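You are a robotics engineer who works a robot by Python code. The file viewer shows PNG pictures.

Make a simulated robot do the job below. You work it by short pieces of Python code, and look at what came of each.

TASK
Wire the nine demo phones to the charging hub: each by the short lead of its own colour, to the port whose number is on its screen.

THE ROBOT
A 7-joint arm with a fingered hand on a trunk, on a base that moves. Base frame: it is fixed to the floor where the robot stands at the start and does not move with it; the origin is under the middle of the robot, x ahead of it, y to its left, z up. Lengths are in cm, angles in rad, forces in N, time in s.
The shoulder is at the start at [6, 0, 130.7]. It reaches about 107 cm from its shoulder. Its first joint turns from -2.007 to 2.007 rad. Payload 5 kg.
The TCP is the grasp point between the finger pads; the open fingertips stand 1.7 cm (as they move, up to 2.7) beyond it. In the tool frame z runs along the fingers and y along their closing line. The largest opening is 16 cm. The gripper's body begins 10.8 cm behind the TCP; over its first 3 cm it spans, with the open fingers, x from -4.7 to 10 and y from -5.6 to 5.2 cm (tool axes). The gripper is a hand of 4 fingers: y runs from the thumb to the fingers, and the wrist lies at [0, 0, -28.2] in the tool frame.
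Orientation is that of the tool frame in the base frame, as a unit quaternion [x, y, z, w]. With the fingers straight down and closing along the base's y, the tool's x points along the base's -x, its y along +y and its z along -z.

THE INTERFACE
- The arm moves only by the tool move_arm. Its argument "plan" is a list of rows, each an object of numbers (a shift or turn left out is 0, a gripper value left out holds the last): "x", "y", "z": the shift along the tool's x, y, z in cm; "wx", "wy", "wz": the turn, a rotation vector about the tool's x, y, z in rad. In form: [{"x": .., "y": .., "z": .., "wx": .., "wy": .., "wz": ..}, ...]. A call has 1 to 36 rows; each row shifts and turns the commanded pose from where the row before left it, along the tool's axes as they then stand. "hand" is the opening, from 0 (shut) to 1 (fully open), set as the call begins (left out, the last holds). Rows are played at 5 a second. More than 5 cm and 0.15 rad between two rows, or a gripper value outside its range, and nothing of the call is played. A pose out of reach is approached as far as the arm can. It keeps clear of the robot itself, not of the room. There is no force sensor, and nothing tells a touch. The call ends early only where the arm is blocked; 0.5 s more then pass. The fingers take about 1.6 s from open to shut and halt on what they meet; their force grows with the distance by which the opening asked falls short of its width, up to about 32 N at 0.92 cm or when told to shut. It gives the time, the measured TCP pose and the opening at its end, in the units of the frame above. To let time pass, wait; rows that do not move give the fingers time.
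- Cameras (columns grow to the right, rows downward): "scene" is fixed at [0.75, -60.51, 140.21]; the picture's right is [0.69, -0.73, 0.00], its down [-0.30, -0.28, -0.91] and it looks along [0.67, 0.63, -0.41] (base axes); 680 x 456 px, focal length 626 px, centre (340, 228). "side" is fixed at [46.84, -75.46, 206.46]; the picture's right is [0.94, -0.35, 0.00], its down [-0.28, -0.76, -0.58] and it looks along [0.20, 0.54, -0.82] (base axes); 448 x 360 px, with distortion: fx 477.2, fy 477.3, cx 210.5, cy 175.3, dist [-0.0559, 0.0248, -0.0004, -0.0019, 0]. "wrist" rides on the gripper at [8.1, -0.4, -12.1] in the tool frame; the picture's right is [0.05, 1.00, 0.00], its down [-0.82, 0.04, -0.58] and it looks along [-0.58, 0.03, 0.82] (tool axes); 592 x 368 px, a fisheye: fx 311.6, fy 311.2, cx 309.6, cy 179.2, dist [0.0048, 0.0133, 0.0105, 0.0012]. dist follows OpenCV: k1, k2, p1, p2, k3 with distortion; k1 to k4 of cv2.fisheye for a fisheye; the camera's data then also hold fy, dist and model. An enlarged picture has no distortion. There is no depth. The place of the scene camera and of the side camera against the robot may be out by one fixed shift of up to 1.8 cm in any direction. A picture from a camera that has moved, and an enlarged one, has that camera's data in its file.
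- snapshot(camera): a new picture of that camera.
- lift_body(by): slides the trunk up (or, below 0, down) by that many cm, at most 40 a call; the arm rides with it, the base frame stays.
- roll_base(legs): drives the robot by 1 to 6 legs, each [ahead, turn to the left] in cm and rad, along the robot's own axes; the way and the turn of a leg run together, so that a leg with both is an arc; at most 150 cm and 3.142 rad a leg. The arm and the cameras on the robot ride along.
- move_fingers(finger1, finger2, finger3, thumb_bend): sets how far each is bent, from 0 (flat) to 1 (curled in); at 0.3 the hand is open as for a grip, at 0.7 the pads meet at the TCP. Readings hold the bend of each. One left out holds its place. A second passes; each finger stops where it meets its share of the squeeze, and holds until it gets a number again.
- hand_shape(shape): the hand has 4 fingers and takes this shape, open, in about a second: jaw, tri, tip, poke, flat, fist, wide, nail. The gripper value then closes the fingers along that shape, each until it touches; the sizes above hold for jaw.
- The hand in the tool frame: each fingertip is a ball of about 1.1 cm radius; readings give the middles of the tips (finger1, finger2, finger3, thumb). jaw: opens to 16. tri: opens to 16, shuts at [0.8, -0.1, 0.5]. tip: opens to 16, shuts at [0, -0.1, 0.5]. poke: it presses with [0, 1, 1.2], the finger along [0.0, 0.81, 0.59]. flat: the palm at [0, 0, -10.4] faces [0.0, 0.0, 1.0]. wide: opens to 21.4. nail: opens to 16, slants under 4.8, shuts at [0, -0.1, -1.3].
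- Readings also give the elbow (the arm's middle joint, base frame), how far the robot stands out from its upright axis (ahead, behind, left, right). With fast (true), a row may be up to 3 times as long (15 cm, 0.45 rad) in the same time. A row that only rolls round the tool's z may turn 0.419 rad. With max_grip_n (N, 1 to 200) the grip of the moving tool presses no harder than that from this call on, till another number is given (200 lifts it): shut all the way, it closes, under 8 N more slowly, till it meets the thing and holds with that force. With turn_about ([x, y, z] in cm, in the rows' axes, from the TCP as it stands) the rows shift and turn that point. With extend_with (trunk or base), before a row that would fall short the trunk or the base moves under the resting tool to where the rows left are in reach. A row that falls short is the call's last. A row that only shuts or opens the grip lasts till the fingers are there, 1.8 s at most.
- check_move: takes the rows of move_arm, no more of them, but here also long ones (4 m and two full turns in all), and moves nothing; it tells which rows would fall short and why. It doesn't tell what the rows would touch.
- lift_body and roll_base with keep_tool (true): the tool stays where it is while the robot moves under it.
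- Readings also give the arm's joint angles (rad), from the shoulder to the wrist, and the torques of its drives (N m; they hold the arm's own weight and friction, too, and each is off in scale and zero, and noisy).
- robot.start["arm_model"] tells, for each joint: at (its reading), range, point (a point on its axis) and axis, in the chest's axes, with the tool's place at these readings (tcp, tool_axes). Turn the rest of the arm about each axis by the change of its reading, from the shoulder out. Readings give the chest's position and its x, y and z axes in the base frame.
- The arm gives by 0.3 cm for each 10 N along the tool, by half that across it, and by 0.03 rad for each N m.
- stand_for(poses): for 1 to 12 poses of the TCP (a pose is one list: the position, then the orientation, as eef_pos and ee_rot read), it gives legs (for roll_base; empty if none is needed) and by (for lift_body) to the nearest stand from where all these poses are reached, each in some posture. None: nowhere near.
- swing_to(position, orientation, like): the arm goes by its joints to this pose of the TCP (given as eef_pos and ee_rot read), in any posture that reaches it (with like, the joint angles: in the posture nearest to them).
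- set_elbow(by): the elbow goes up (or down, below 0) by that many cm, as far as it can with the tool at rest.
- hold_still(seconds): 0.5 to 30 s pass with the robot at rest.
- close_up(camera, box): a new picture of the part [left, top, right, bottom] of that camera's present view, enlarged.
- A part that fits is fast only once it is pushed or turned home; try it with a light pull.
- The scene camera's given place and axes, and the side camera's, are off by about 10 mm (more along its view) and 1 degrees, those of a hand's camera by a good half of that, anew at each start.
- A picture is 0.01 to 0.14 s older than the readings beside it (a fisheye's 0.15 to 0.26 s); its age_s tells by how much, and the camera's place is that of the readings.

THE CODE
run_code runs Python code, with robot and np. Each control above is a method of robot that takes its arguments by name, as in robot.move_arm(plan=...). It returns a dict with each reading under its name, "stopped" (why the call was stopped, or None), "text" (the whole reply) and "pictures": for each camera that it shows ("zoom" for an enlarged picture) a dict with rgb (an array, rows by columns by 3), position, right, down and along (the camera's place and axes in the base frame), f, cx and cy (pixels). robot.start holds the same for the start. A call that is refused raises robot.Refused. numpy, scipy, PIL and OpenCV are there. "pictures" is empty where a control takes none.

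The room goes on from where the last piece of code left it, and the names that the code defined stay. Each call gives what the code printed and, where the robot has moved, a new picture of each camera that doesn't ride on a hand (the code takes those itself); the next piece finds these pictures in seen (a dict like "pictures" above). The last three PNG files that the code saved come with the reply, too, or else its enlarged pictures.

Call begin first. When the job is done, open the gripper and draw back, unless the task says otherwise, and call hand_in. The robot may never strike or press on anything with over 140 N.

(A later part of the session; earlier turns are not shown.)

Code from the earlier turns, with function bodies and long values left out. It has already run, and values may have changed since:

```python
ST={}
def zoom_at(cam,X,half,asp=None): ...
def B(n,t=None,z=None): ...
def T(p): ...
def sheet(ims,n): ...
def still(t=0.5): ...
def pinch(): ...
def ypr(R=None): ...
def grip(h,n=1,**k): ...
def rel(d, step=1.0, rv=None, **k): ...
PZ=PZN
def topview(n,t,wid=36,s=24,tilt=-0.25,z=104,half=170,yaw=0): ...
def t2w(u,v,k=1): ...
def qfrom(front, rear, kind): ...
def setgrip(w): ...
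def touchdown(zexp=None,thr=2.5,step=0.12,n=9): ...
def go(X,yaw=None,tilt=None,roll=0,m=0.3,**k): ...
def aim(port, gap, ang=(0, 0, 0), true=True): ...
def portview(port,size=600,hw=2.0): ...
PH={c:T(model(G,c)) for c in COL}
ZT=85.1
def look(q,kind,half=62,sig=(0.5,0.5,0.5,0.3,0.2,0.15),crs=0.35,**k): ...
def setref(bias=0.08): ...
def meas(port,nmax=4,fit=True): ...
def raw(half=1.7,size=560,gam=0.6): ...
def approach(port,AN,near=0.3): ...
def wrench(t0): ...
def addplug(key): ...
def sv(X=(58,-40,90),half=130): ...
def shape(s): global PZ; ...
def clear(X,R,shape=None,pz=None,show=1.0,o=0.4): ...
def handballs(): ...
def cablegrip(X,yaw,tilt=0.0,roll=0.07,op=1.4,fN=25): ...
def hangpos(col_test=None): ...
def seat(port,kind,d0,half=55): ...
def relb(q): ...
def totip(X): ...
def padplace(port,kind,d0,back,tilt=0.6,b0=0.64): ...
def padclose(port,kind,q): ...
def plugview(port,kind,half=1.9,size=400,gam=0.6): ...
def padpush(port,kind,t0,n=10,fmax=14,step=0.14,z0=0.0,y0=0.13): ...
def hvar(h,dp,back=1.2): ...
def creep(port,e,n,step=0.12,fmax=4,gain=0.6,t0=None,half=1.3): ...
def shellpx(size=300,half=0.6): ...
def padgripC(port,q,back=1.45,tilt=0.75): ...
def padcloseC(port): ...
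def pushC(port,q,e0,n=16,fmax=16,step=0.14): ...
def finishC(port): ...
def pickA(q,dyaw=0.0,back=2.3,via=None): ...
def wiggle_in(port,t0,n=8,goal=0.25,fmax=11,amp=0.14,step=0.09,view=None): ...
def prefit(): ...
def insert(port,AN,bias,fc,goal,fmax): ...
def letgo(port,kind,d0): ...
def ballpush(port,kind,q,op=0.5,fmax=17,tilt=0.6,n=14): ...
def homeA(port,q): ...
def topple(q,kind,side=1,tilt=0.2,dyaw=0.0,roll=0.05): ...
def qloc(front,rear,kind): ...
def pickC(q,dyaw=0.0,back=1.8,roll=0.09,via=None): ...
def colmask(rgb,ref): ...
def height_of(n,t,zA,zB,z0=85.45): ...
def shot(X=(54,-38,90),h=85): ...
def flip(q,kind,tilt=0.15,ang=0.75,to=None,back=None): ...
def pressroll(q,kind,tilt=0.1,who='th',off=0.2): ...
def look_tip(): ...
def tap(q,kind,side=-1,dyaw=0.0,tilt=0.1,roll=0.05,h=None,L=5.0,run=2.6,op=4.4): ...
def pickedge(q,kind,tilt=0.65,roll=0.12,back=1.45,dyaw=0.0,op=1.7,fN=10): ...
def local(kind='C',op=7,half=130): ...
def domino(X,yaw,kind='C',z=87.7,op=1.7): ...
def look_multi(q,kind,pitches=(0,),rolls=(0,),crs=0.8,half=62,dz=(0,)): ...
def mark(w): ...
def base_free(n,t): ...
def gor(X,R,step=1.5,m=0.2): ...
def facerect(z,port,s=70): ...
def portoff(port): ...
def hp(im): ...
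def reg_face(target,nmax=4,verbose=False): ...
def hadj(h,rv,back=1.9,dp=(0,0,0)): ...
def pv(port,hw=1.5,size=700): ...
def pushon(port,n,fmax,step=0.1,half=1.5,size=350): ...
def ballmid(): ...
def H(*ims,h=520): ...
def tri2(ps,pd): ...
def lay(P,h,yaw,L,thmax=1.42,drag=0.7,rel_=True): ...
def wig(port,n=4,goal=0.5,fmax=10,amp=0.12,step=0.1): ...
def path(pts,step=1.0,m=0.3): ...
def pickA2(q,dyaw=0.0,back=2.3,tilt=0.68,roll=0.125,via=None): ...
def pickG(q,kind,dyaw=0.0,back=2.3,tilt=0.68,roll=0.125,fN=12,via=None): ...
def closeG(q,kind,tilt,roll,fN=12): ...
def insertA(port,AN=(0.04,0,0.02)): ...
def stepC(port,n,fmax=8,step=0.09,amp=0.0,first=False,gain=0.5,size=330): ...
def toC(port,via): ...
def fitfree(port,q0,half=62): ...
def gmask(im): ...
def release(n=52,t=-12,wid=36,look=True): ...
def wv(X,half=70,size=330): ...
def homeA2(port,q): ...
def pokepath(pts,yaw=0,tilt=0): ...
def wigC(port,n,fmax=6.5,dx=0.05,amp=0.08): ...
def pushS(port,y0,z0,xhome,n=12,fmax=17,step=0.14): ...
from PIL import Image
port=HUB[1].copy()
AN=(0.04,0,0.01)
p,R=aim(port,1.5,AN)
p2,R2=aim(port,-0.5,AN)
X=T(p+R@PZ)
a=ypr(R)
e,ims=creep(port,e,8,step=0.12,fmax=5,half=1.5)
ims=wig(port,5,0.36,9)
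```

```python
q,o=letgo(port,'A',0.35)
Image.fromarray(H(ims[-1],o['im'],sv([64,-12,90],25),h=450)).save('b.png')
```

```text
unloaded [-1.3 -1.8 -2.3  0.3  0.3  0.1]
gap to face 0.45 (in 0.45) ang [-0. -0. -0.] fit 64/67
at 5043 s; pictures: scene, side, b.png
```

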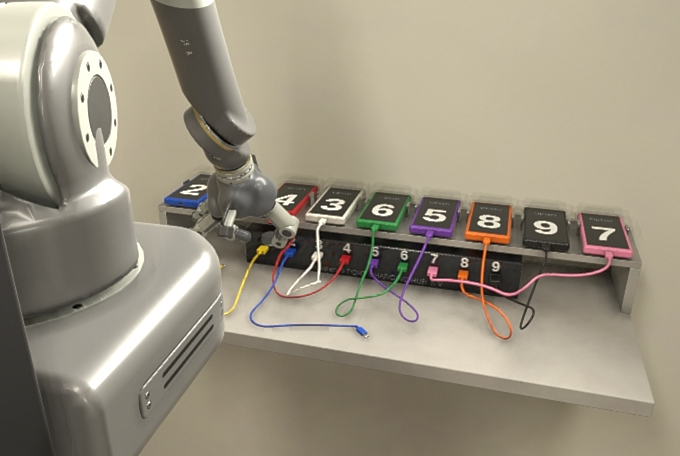

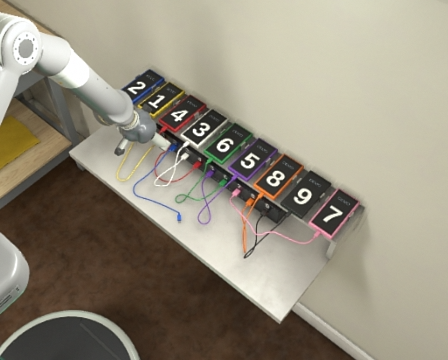

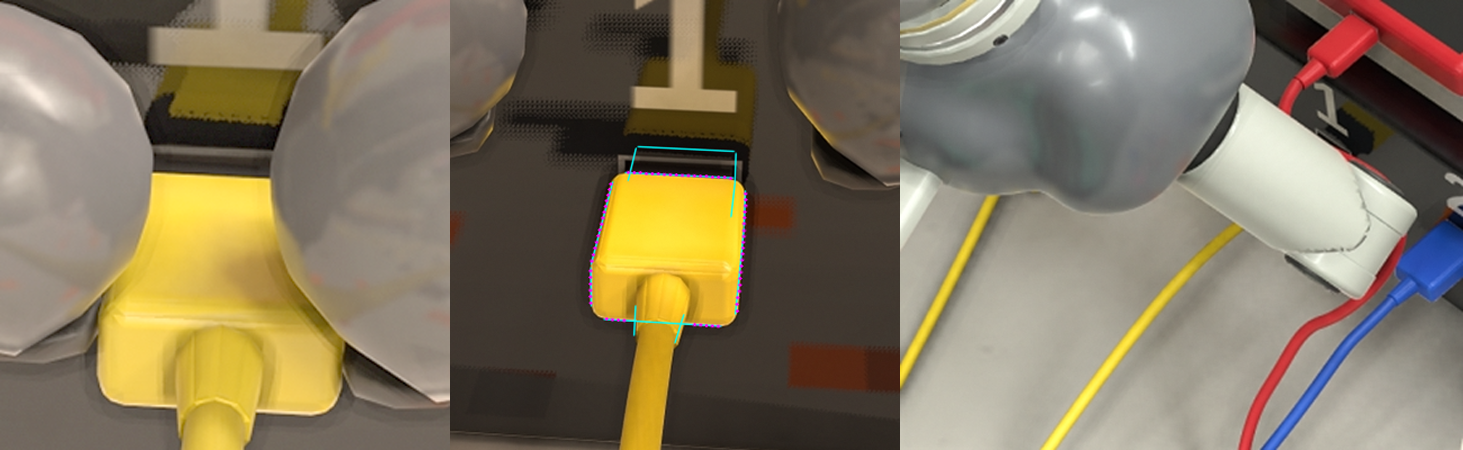

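```python
im=homeA2(port,q)
Image.fromarray(im).save('a.png')
```

```text
tip 15.93 [0.01, 0.3, 0.01, 0.3] [[3.01, 12.54, -1.41], [0.02, 9.04, 0.57], [-3.07, 12.52, -1.51], [0.08, -9.19, 0.41]]
gap to face 0.46 (in 0.44) ang [-0.   -0.01  0.01] fit 51/52
[] []
tip 0.57 [0.18, 0.71, 0.23, 0.68] [[2.96, 10.42, 0.08], [-0.03, 1.05, 0.47], [-3.04, 9.97, 0.21], [-0.03, -1.36, 0.38]]
start [-3.96 -0.01  0.05]
F [-0.6  0.2 -0.9] [-3.77 -0.01  0.05] 0.000
F [-1.9  0.5 -0.8] [-3.7  -0.05  0.06] 0.000
F [-5.1  0.6 -0.7] [-3.63 -0.04  0.03] 0.000
F [-8.5  0.  -0.2] [-3.61 -0.04  0.06] 0.000
F [-10.3  -0.1  -0.8] [-3.52 -0.01 -0.01] 0.001
F [-9.2 -0.  -0.4] [-3.25 -0.04  0.02] 0.001
F [-8.   0.3 -1.5] [-3.11 -0.02 -0.  ] 0.000
F [-10.8  -0.3  -1.6] [-3.09 -0.02 -0.01] 0.000
F [-13.7   0.6  -1.2] [-3.05 -0.05 -0.02] 0.000
F [-16.1  -0.5  -1.5] [-3.   -0.01 -0.06] 0.001
F [-18.7  -0.   -1.9] [-2.97 -0.02 -0.04] 0.001
gap to face -0.02 (in 0.92) ang [0.   0.02 0.02] fit 56/56
at 5084 s; pictures: scene, side, a.png
```

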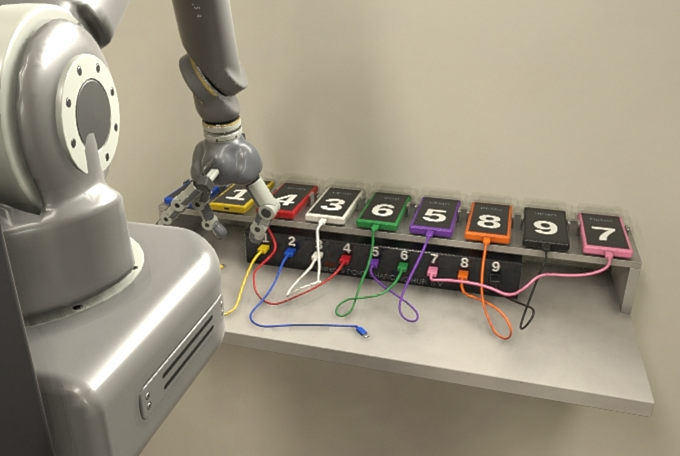

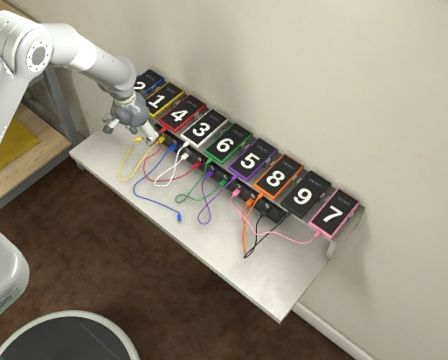

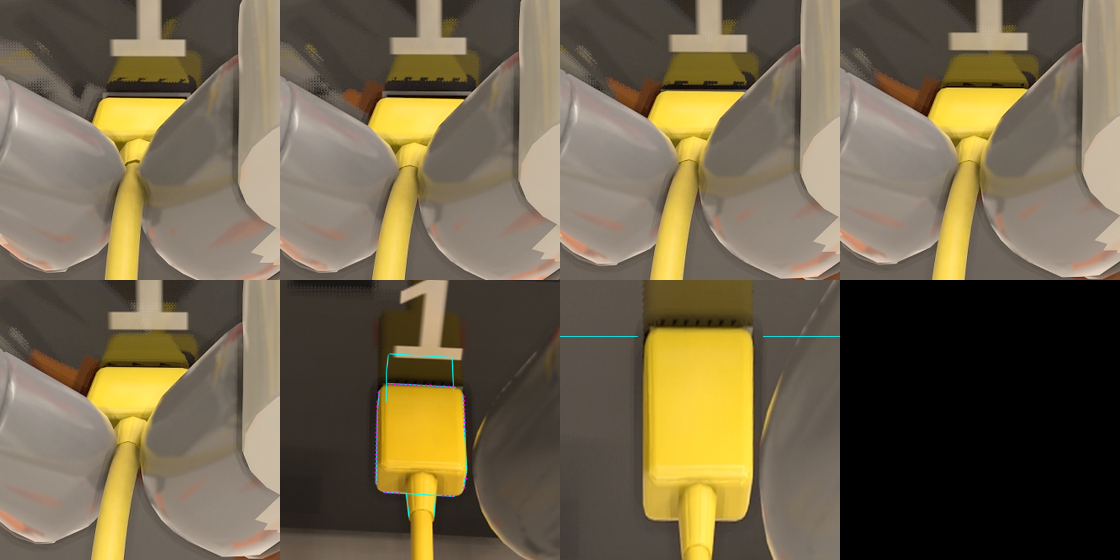

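```python
addplug(1); print(pinch(),ypr())
rel([-1.5,4,0.5],1); go([55,-4,103],0,0.1,0,step=2); shape('nail'); setgrip(14); im=topview(52,-6,36,28,z=106,half=190); ST['yaw']=0
Image.fromarray(im).save('a.png')
```

```text
[ 62.201 -10.125  94.336] [0.001 0.155 0.002]
nail 15.99 [0.02, 0.3, 0.02, 0.25] [[2.98, 12.48, -1.56], [-0.01, 8.98, 0.72], [-2.99, 12.39, -1.48], [0.03, -9.29, 0.36]]
at 5093 s; pictures: scene, side, a.png
```

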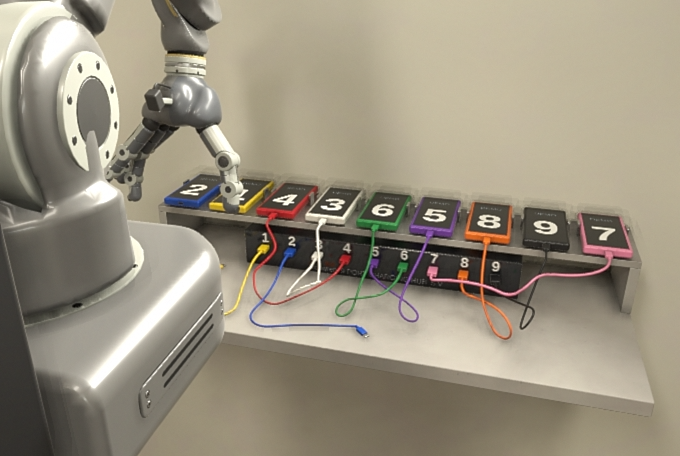

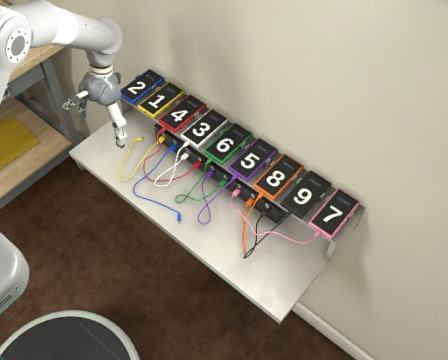

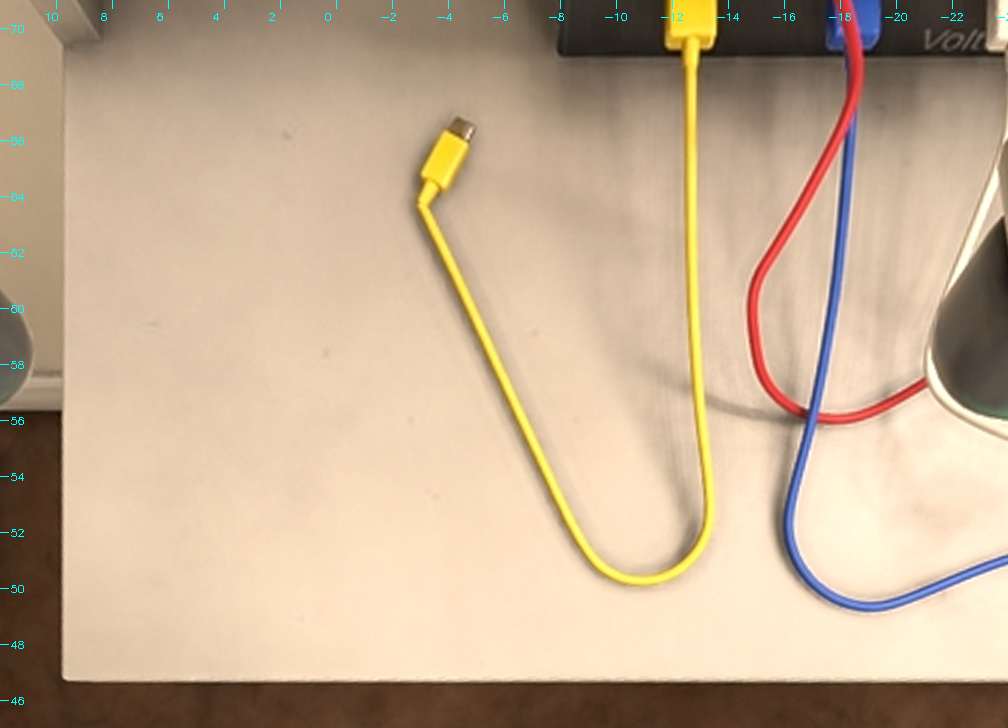

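```python
P=t2w(470,308); print(P)
a=cablegrip(P,0.43,0,roll=0.06,fN=20)
X=pinch(); print(X)
go([54.8,-4.9,ZT+2.0],0.2,0,0.06,step=0.6); still()
b=wv([58,-4,85.4],90,420)
grip(0.0,max_grip_n=3); still(0.5)
im=release(52,-6)
Image.fromarray(H(a,b,h=350)).save('b.png'); Image.fromarray(im).save('a.png')
```

```text
[60.    -4.786]
[]
touch [59.919 -4.598 86.072] [0.19  0.023 3.567]
nail 0.0 [0.15, 0.76, 0.14, 0.85] [[2.96, 10.99, -0.23], [-0.03, 0.58, -1.15], [-3.04, 10.88, -0.28], [0.04, -1.18, -1.4]]
[60.03  -4.534 87.571]
at 5128 s; pictures: scene, side, b.png, a.png
```

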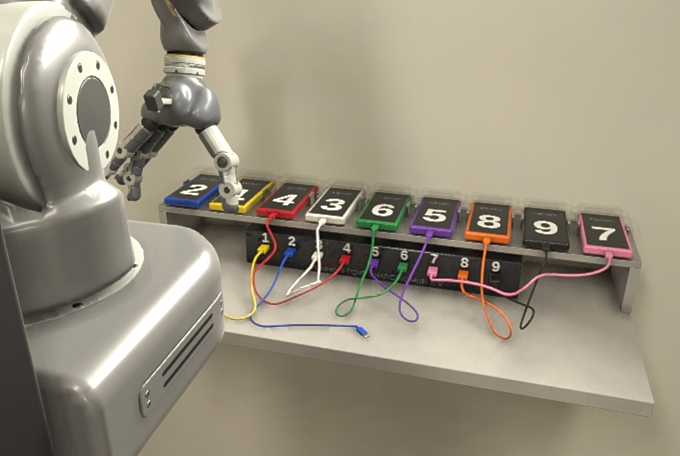

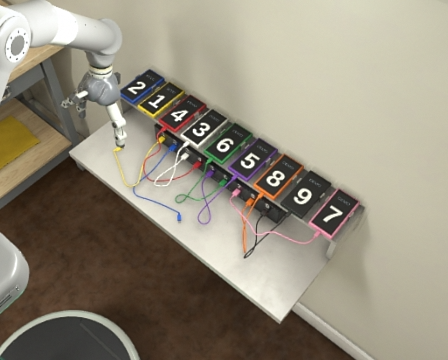

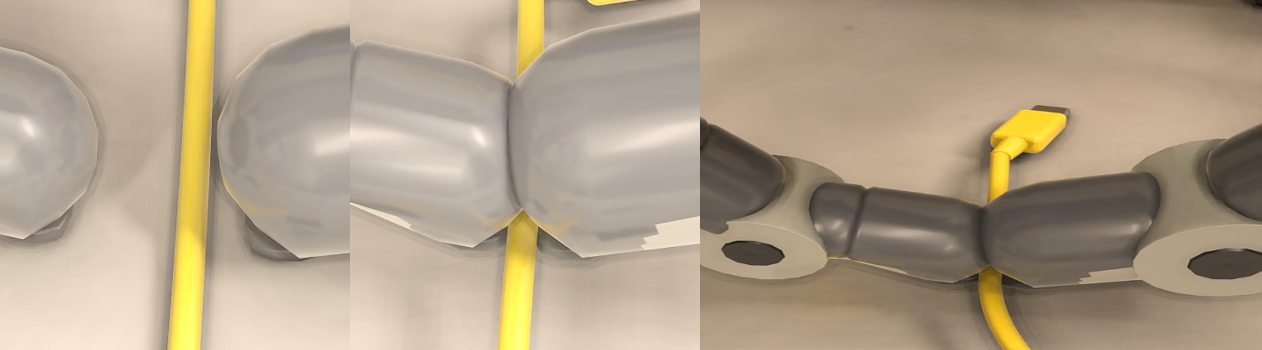

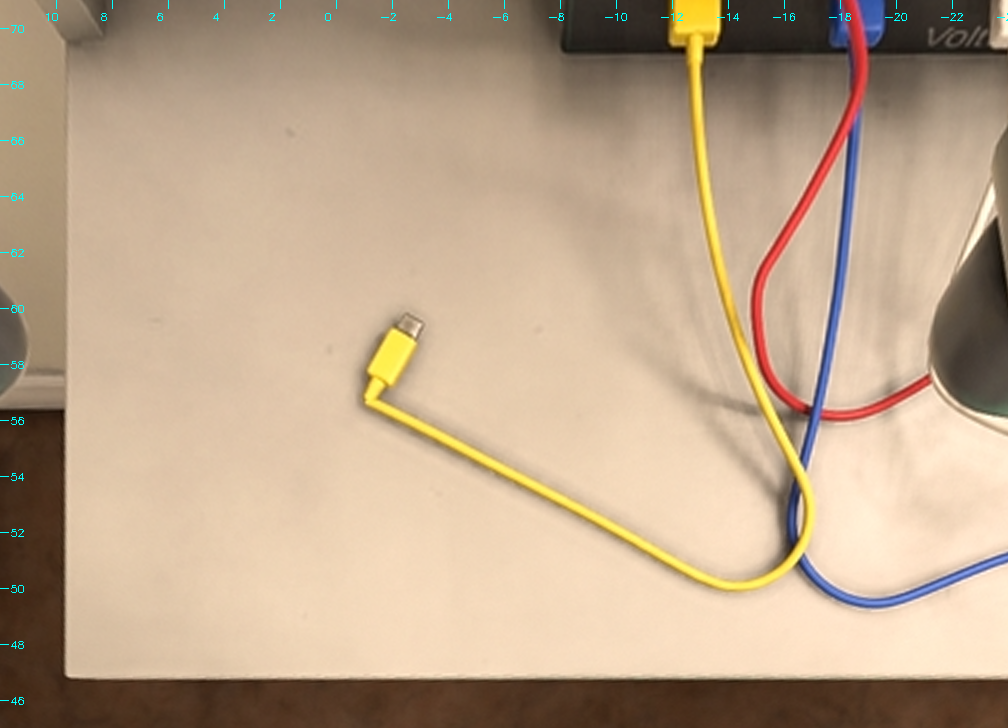

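```python
J=t2w(369,401); print(J,t2w(413,315))
def arcpts(J,ths,r=2.3,off=1.3): return [tuple(J+r*np.array([np.cos(a),np.sin(a)])+off*np.array([np.sin(a),-np.cos(a)])) for a in ths]
pts=arcpts(J,[-0.5],off=2.1)+arcpts(J,[-0.4,-0.1,0.2,0.5,0.8,1.05]); print(np.round(pts,2))
go([55,-3,102],0,0,0,step=2.5); shape('poke')
pokepath(pts,0,0)
go([52,-6,102],0,0,0,step=2.5); shape('nail'); setgrip(14); im=topview(52,-6,36,28,z=106,half=190); ST['yaw']=0
Image.fromarray(im).save('a.png')
```

```text
[56.679 -1.179] [59.75 -2.75]
[[57.69 -4.12]
 [58.29 -3.27]
 [58.84 -2.7 ]
 [59.19 -2.  ]
 [59.32 -1.22]
 [59.21 -0.43]
 [58.95  0.17]]
poke 0.0 [0.81, 0.81, 0.81, 0.35] [[3.01, 1.33, -3.94], [0.01, 1.55, -3.99], [-2.96, 1.44, -4.01], [-0.03, 0.0, 0.43]]
touch [57.778 -3.991 86.44 ] [-1.042 -0.603  4.324]
nail 15.95 [0.06, 0.3, 0.01, 0.3] [[2.97, 11.81, -0.89], [-0.02, 8.99, 0.58], [-3.04, 12.49, -1.49], [0.03, -9.17, 0.41]]
at 5161 s; pictures: scene, side, a.png
```

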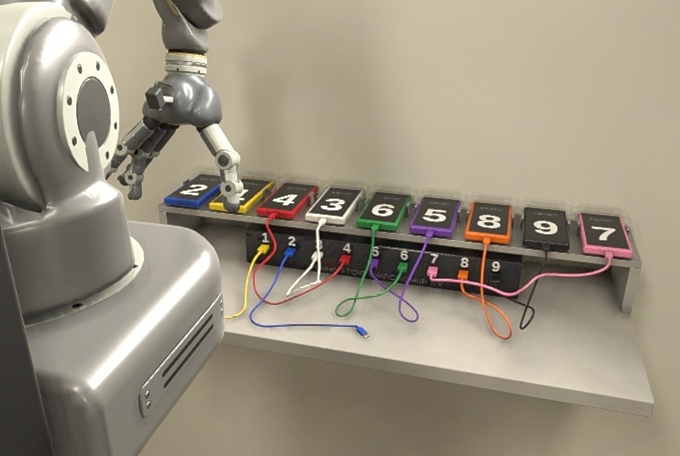

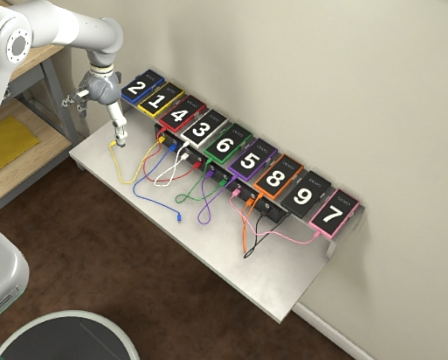

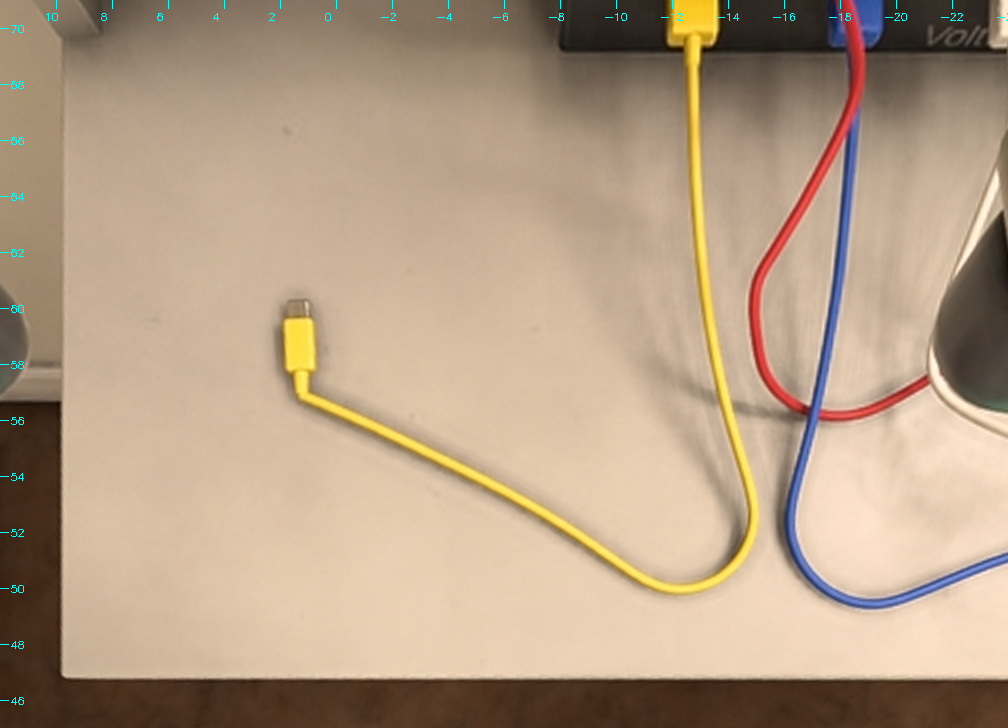

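```python
J=t2w(303,396); print(J,t2w(299,300))
pts=[(59.95,-0.9),(60.15,0.6),(60.2,1.8),(60.0,2.9),(59.6,3.9),(59.0,4.7)]
go([55,-1,102],0,0,0,step=2.5); shape('poke')
pokepath(pts,0,0)
go([52,-6,102],0,0,0,step=2.5); shape('nail'); setgrip(14); im=topview(52,-6,36,28,z=106,half=190); ST['yaw']=0
Image.fromarray(im).save('a.png')
```

```text
[56.857  1.179] [60.286  1.321]
poke 0.01 [0.81, 0.81, 0.81, 0.35] [[3.01, 1.4, -3.91], [0.07, 1.39, -3.95], [-3.01, 1.42, -3.88], [0.0, -0.02, 0.37]]
touch [59.935 -0.871 86.441] [-0.796 -0.826  4.911]
nail 15.97 [0.01, 0.3, 0.02, 0.3] [[2.97, 12.51, -1.5], [0.0, 9.11, 0.62], [-3.1, 12.55, -1.52], [0.0, -9.24, 0.42]]
at 5193 s; pictures: scene, side, a.png
```

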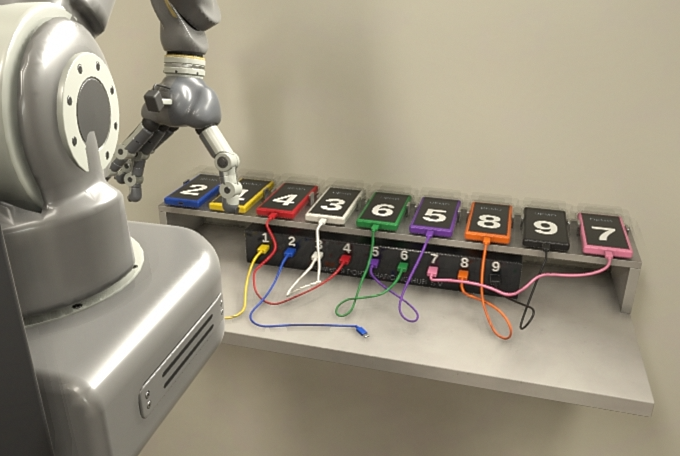

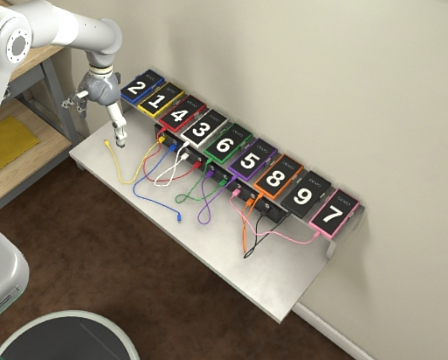

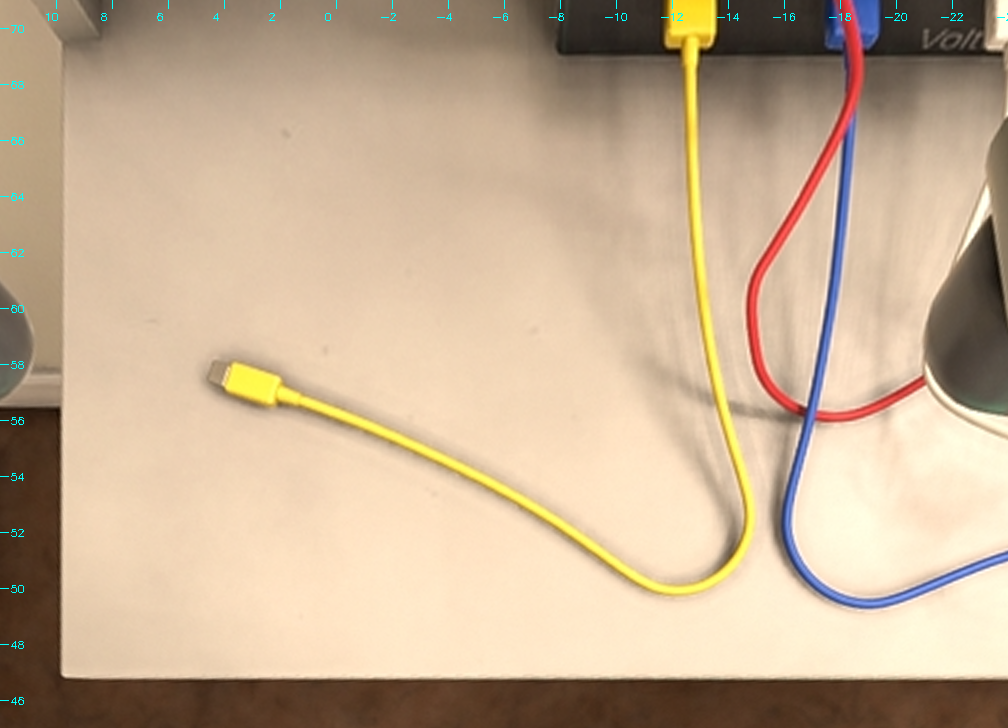

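```python
q=qfrom((208,371),(279,392),'C'); print(q)
q,ims=pickG(q,'C',0.0,1.9,0.45,0.065)
print(q, ST['r']['joint angles'])
Image.fromarray(H(*ims,raw(half=2.5,size=400),h=420)).save('a.png')
```

```text
[57.535  3.845 85.39   1.283 -0.03   0.   ]
plug [57.59  3.66 85.23  1.25 -0.02  0.01] fit 70/71 balls [-1.96  2.    4.1 ] [-1.9  -2.12  4.04]
[]
plug [57.5   3.65 85.35  1.24 -0.03  0.  ] fit 58/59 balls [-1.93  2.07  1.68] [-2.02 -2.04  1.61]
touch [56.923  1.744 86.357] [0.906 0.473 4.615]
plug [57.6   3.56 85.29  1.24 -0.03  0.  ] fit 53/54 balls [-2.07  2.07  1.04] [-2.07 -1.9   1.02]
err [0.17 0.08 0.  ]
[57.604  3.56  85.287  1.244 -0.031  0.001] [0.218, 1.218, 0.593, 1.641, -0.517, 0.312, -2.459]
at 5210 s; pictures: scene, side, a.png
```

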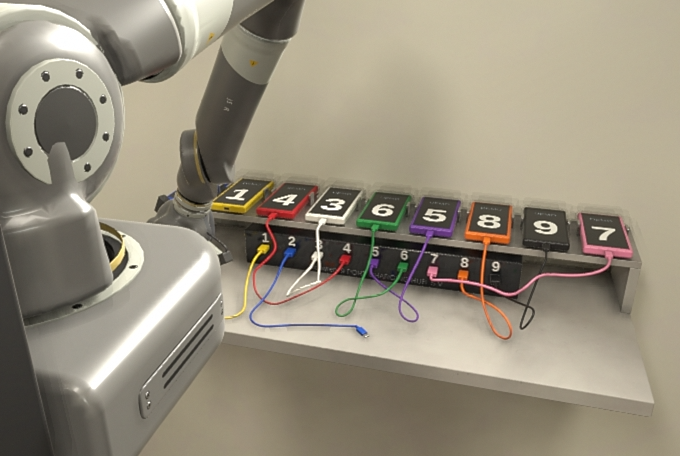

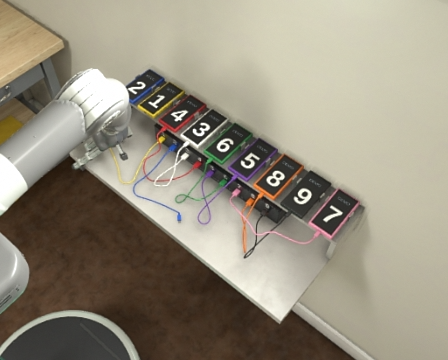

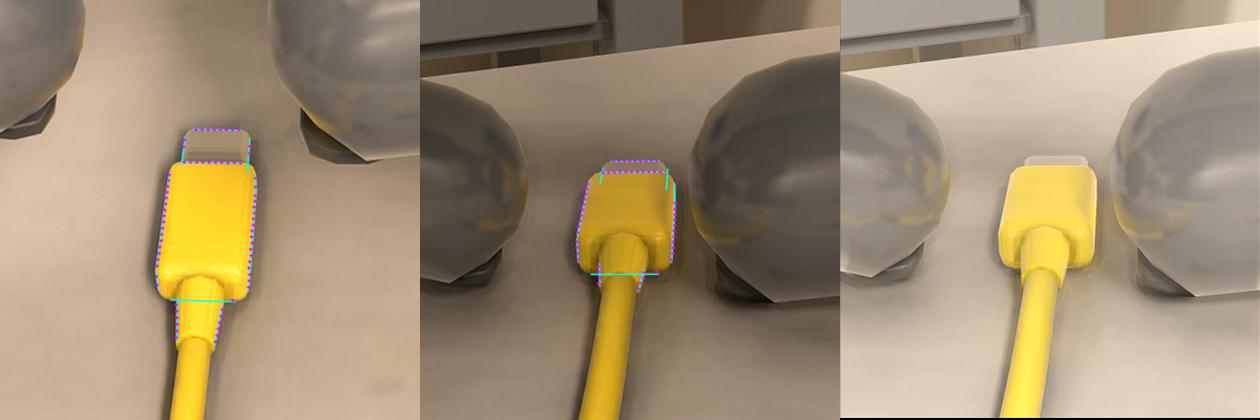

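```python
rel([0,0,0.3]); rel([0.12*np.cos(1.24)+0.04,0.12*np.sin(1.24),0]); still(); touchdown()
q1,o=look(q,'C',sig=(0.2,0.2,0.08,0.03,0.02,0.02),crs=0.2); ST['b0']=o['b']
a=closeG(q1,'C',0.45,0.065,fN=12)
Image.fromarray(H(o['im'],a,raw(half=2.5,size=400),h=420)).save('a.png')
```

```text
touch [57.133  2.026 86.396] [ 0.165 -0.818  3.268]
plug [57.65  3.54 85.29  1.24 -0.03 -0.  ] fit 57/58 balls [-1.77  1.96  1.07] [-1.78 -2.01  1.01]
nail 0.25 [0.25, 0.74, 0.27, 0.86] [[2.98, 9.69, 0.34], [-0.02, 1.04, -1.13], [-3.02, 9.57, 0.29], [0.1, -1.62, -1.41]]
in hand: tilt 0.455 yaw -0.008 roll -0.050 pos [-1.09  -0.265  0.416] fit 20 19 0.0035 balls [-1.65  1.24  0.98] [-1.86 -1.42  1.05]
at 5218 s; pictures: scene, side, a.png
```

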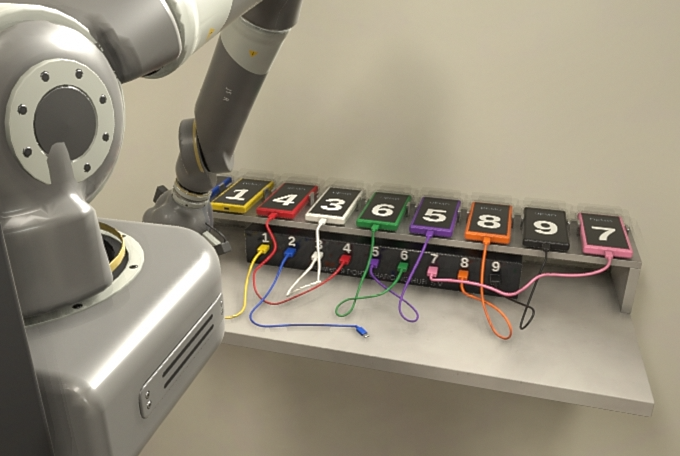

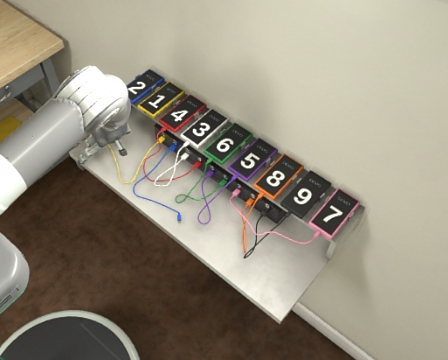

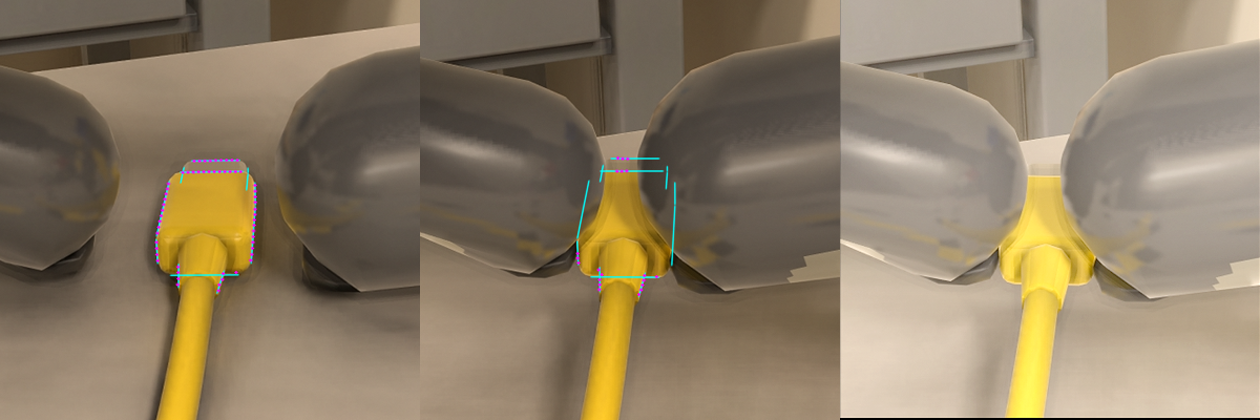

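```python
port=PH['yellow'].copy(); print(port)
im=toC(port,[([57,1,92],1.1),([58,-1.5,96],0.5)])
Image.fromarray(im).save('a.png')
```

```text
[69.225 -4.784 95.66 ]
[-0.475, 0.826, -0.188, 1.847, 0.246, 0.054, -1.429]
fingers 12.95 [0.01, 0.74, 0.0, 0.6] [[3.07, 12.56, -1.6], [-0.1, 1.05, -1.15], [-2.9, 12.64, -1.66], [0.07, -1.61, -1.32]]
in hand: tilt 0.422 yaw -0.016 roll -0.049 pos [-1.095 -0.281  0.458] fit 26 25 0.0022 balls [-1.59  1.25  1.12] [-1.77 -1.41  1.08]
[0.016 0.423 0.049] []
tip [-2.24  0.08 -0.07] ang [-0.01 -0.    0.  ] | out 1.27 tilt 0.422 fit 0/0 reg 4 0.004
hand [0.016 0.423 0.049] []
tip [-0.81  0.04 -0.04] ang [-0.   -0.   -0.01] | out 1.27 tilt 0.422 fit 0/0 reg 4 0.003
tip [-0.38  0.06  0.04] ang [-0.01  0.   -0.01] | out 1.27 tilt 0.422 fit 0/0 reg 4 0.005
[-0.475, 0.897, -0.234, 1.677, 0.33, 0.208, -1.595]
at 5231 s; pictures: scene, side, a.png
```

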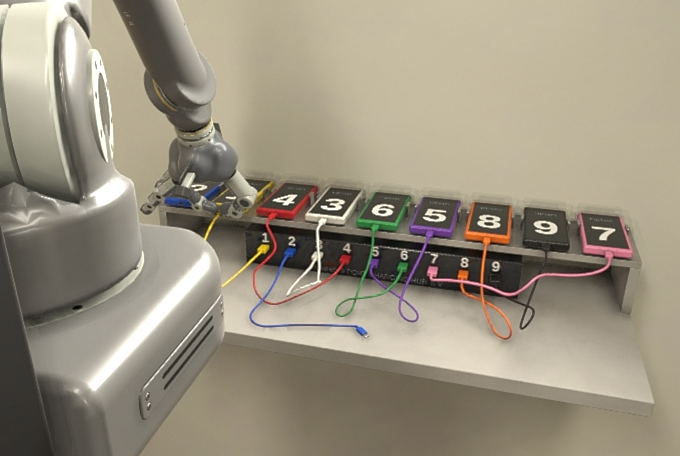

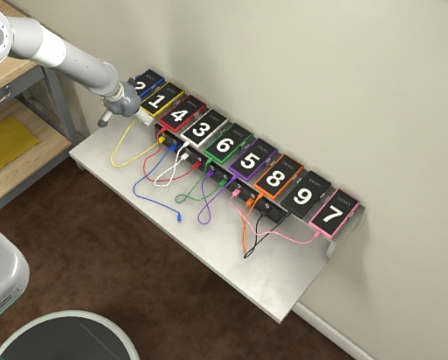

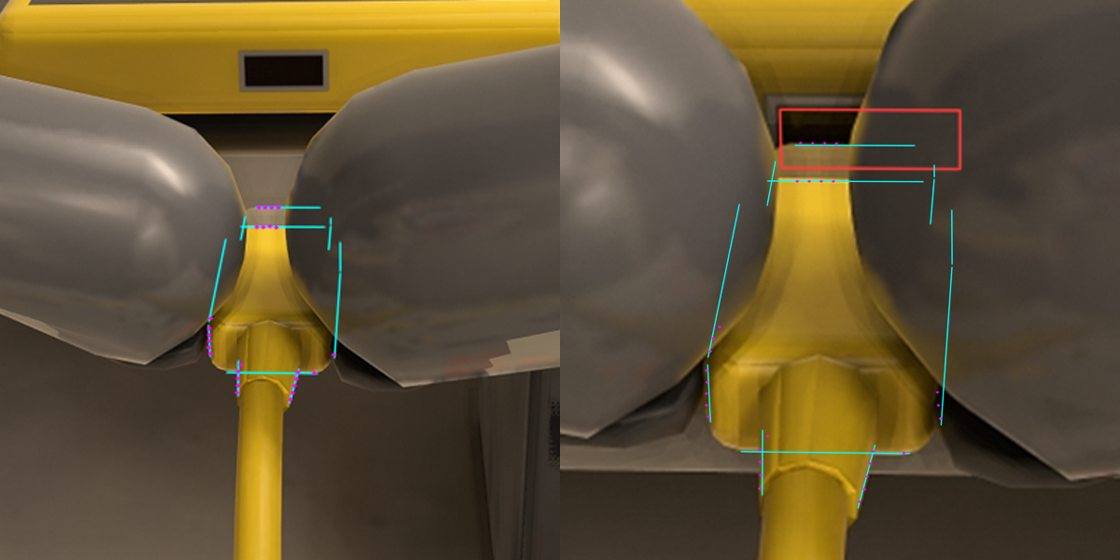

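```python
setref(0.08); e,a=meas(port,fit=False); rel([0,-e[1],-e[2]]); still(); e,a=meas(port,fit=False); c=portview(port,size=330,hw=1.4)
ims=stepC(port,9,fmax=3.2,first=True,step=0.08)
Image.fromarray(sheet([c]+ims,4)).save('a.png')
```

```text
tip [-0.31  0.06  0.01] ang [-0.01  0.   -0.01] | out 1.34 tilt 0.422 fit 0/0 reg 4 0.005
tip [-0.29 -0.02 -0.  ] ang [-0.  0. -0.] | out 1.34 tilt 0.422 fit 0/0 reg 4 0.005
F [-0.2  0.  -0. ] tip [-0.29 -0.03  0.  ] 0.004
F [ 0.9 -0.4 -0.1] tip [-0.15 -0.08  0.01] 0.007
F [-1.2 -0.2 -0.1] tip [-0.1  -0.05  0.01] 0.002
F [-3.5 -0.6 -0.3] tip [-0.03 -0.03  0.01] 0.003
at 5235 s; pictures: scene, side, a.png
```

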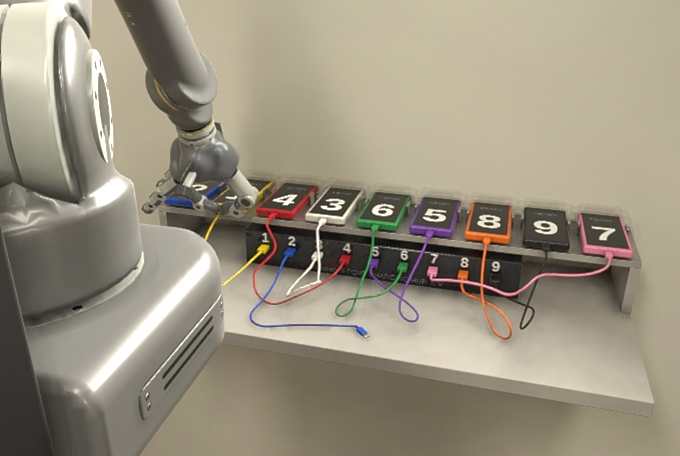

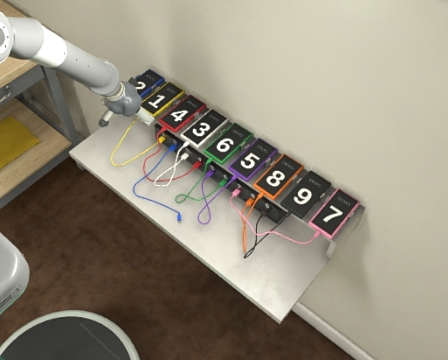

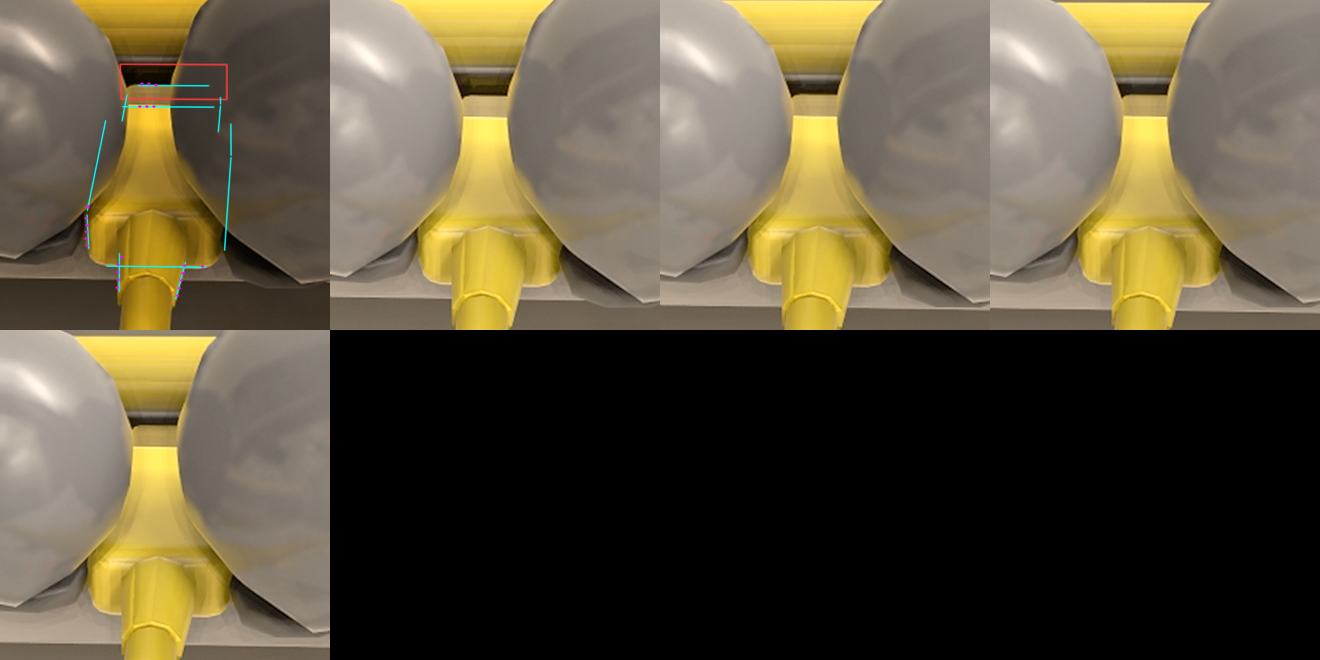

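```python
ims=wigC(port,6,fmax=6.5)
Image.fromarray(sheet(ims,3)).save('a.png')
```

```text
F [-2.  -1.3 -1.1] Mz 0.22 tip [ 0.   -0.01  0.02]
F [-3.7  0.   0. ] Mz -0.05 tip [ 0.02 -0.02  0.02]
F [-4.  -0.4  0.4] Mz -0.48 tip [ 0.02 -0.01  0.01]
F [-4.1 -2.4 -0.2] Mz 0.22 tip [0.03 0.01 0.02]
F [-5.3 -1.9 -0. ] Mz 0.03 tip [0.04 0.01 0.01]
F [-5.8 -1.3  0.1] Mz 0.18 tip [ 0.09 -0.   -0.  ]
at 5241 s; pictures: scene, side, a.png
```

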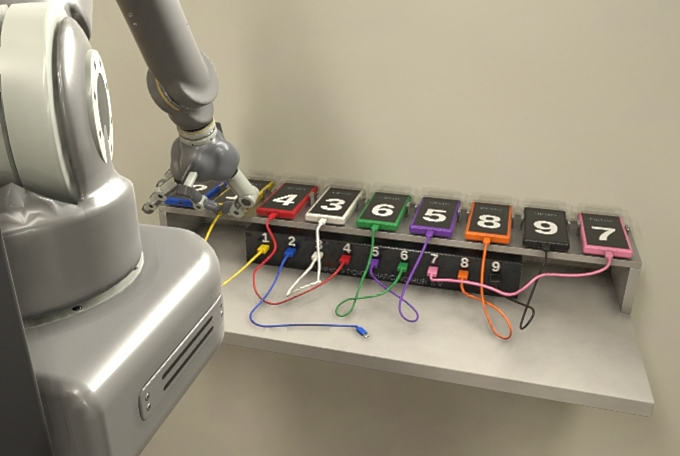

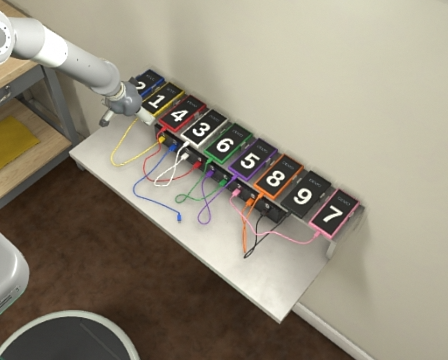

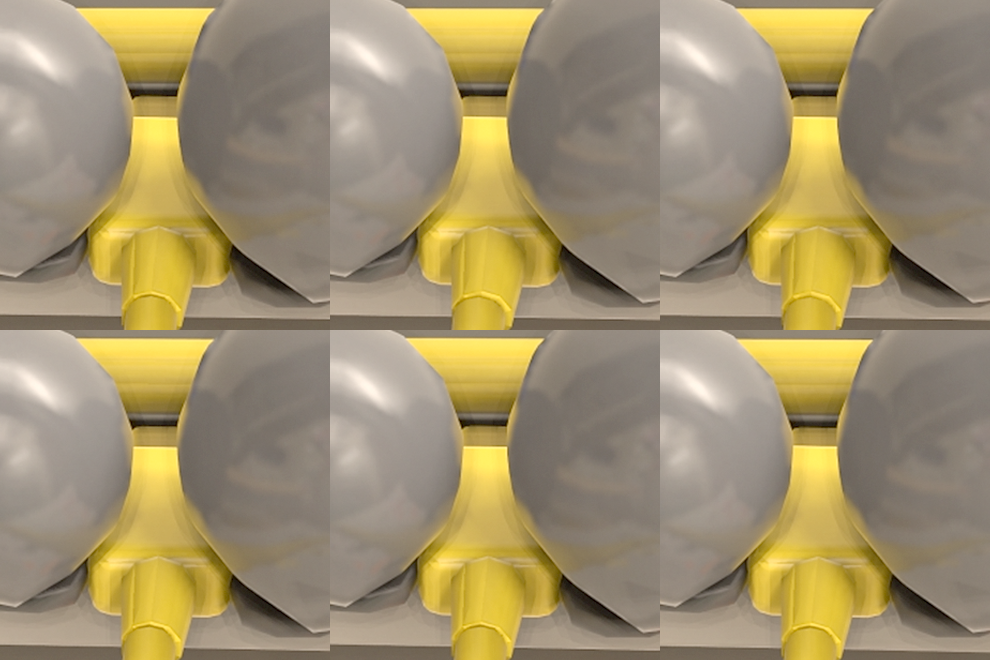

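```python
ims=wigC(port,6,fmax=8)
Image.fromarray(sheet(ims,3)).save('a.png')
```

```text
F [-8.1 -4.5  0.1] Mz 0.32 tip [0.11 0.02 0.01]
F [-5.4 -0.1 -0.2] Mz -0.35 tip [ 0.11  0.02 -0.01]
F [-1.8 -2.8 -2. ] Mz 0.24 tip [ 0.37  0.06 -0.08]
at 5245 s; pictures: scene, side, a.png
```

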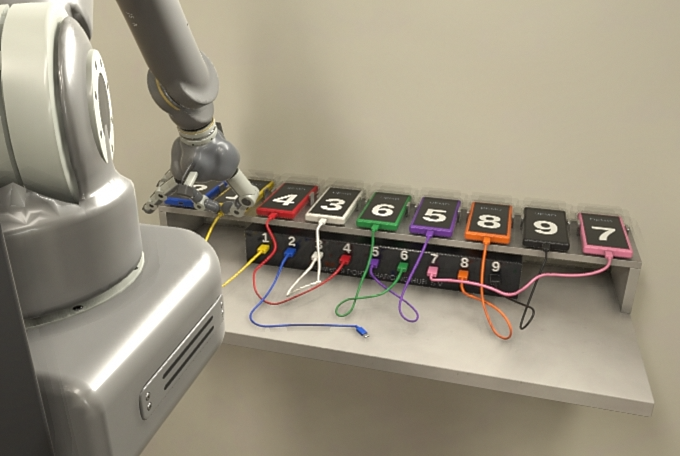

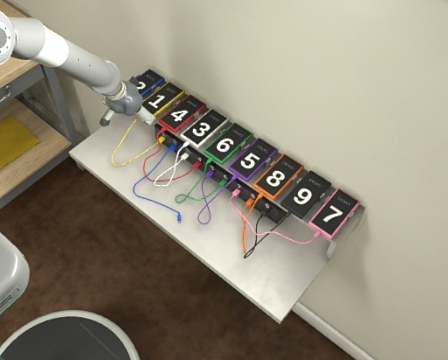

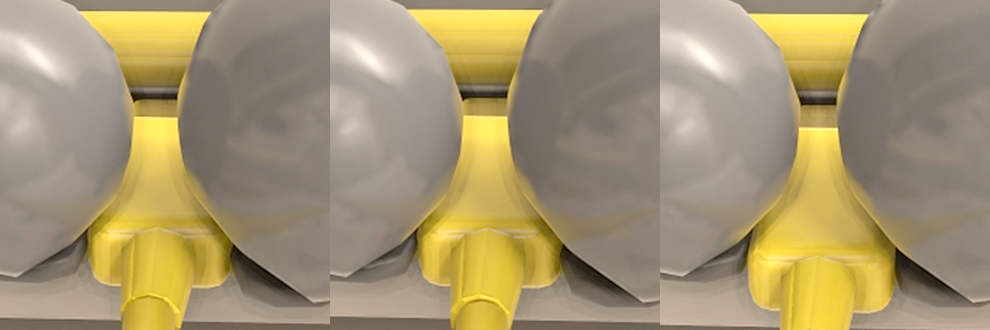

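```python
a=plugview(port,'C',half=0.9,size=520); b=sv(port+[-1,0,0],8); c=zoom_at('scene',B(port+[-1,0,0]),14)['rgb']
Image.fromarray(H(a,b,c,h=480)).save('a.png'); print(wrench(ST['t0']))
```

```text
[-2.037 -2.79  -1.58   0.332 -0.1    0.126]
at 5245 s; pictures: a.png
```

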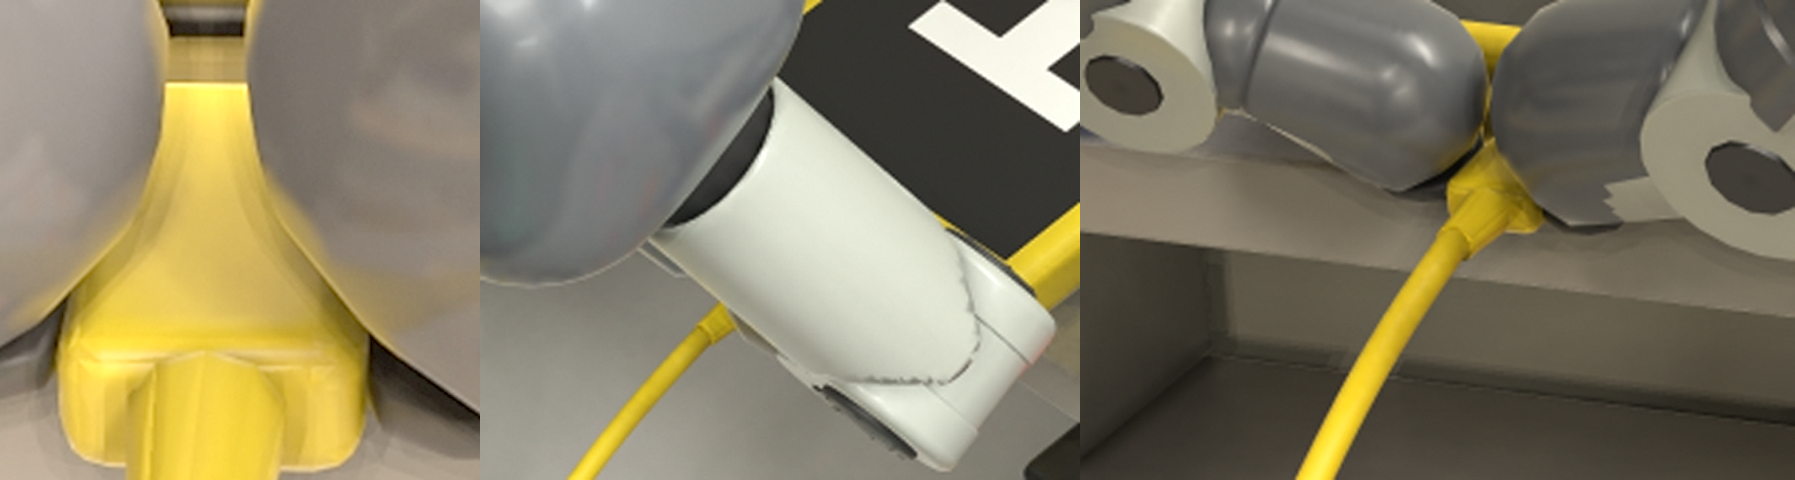

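```python
rel([0.03,-0.04,0.02]); still(); print(wrench(ST['t0']).round(1))
grip(2.1/16,max_grip_n=200); still(); q,o=seat(port,'C',0.15)
Image.fromarray(H(o['im'],plugview(port,'C',half=1.6,size=480),h=480)).save('a.png')
```

```text
[-4.1 -0.3 -1.3 -0.3 -0.3 -0.2]
gap to face 0.82 (in -0.10) ang [0.03 0.17 0.01] fit 56/57
at 5248 s; pictures: scene, side, a.png
```

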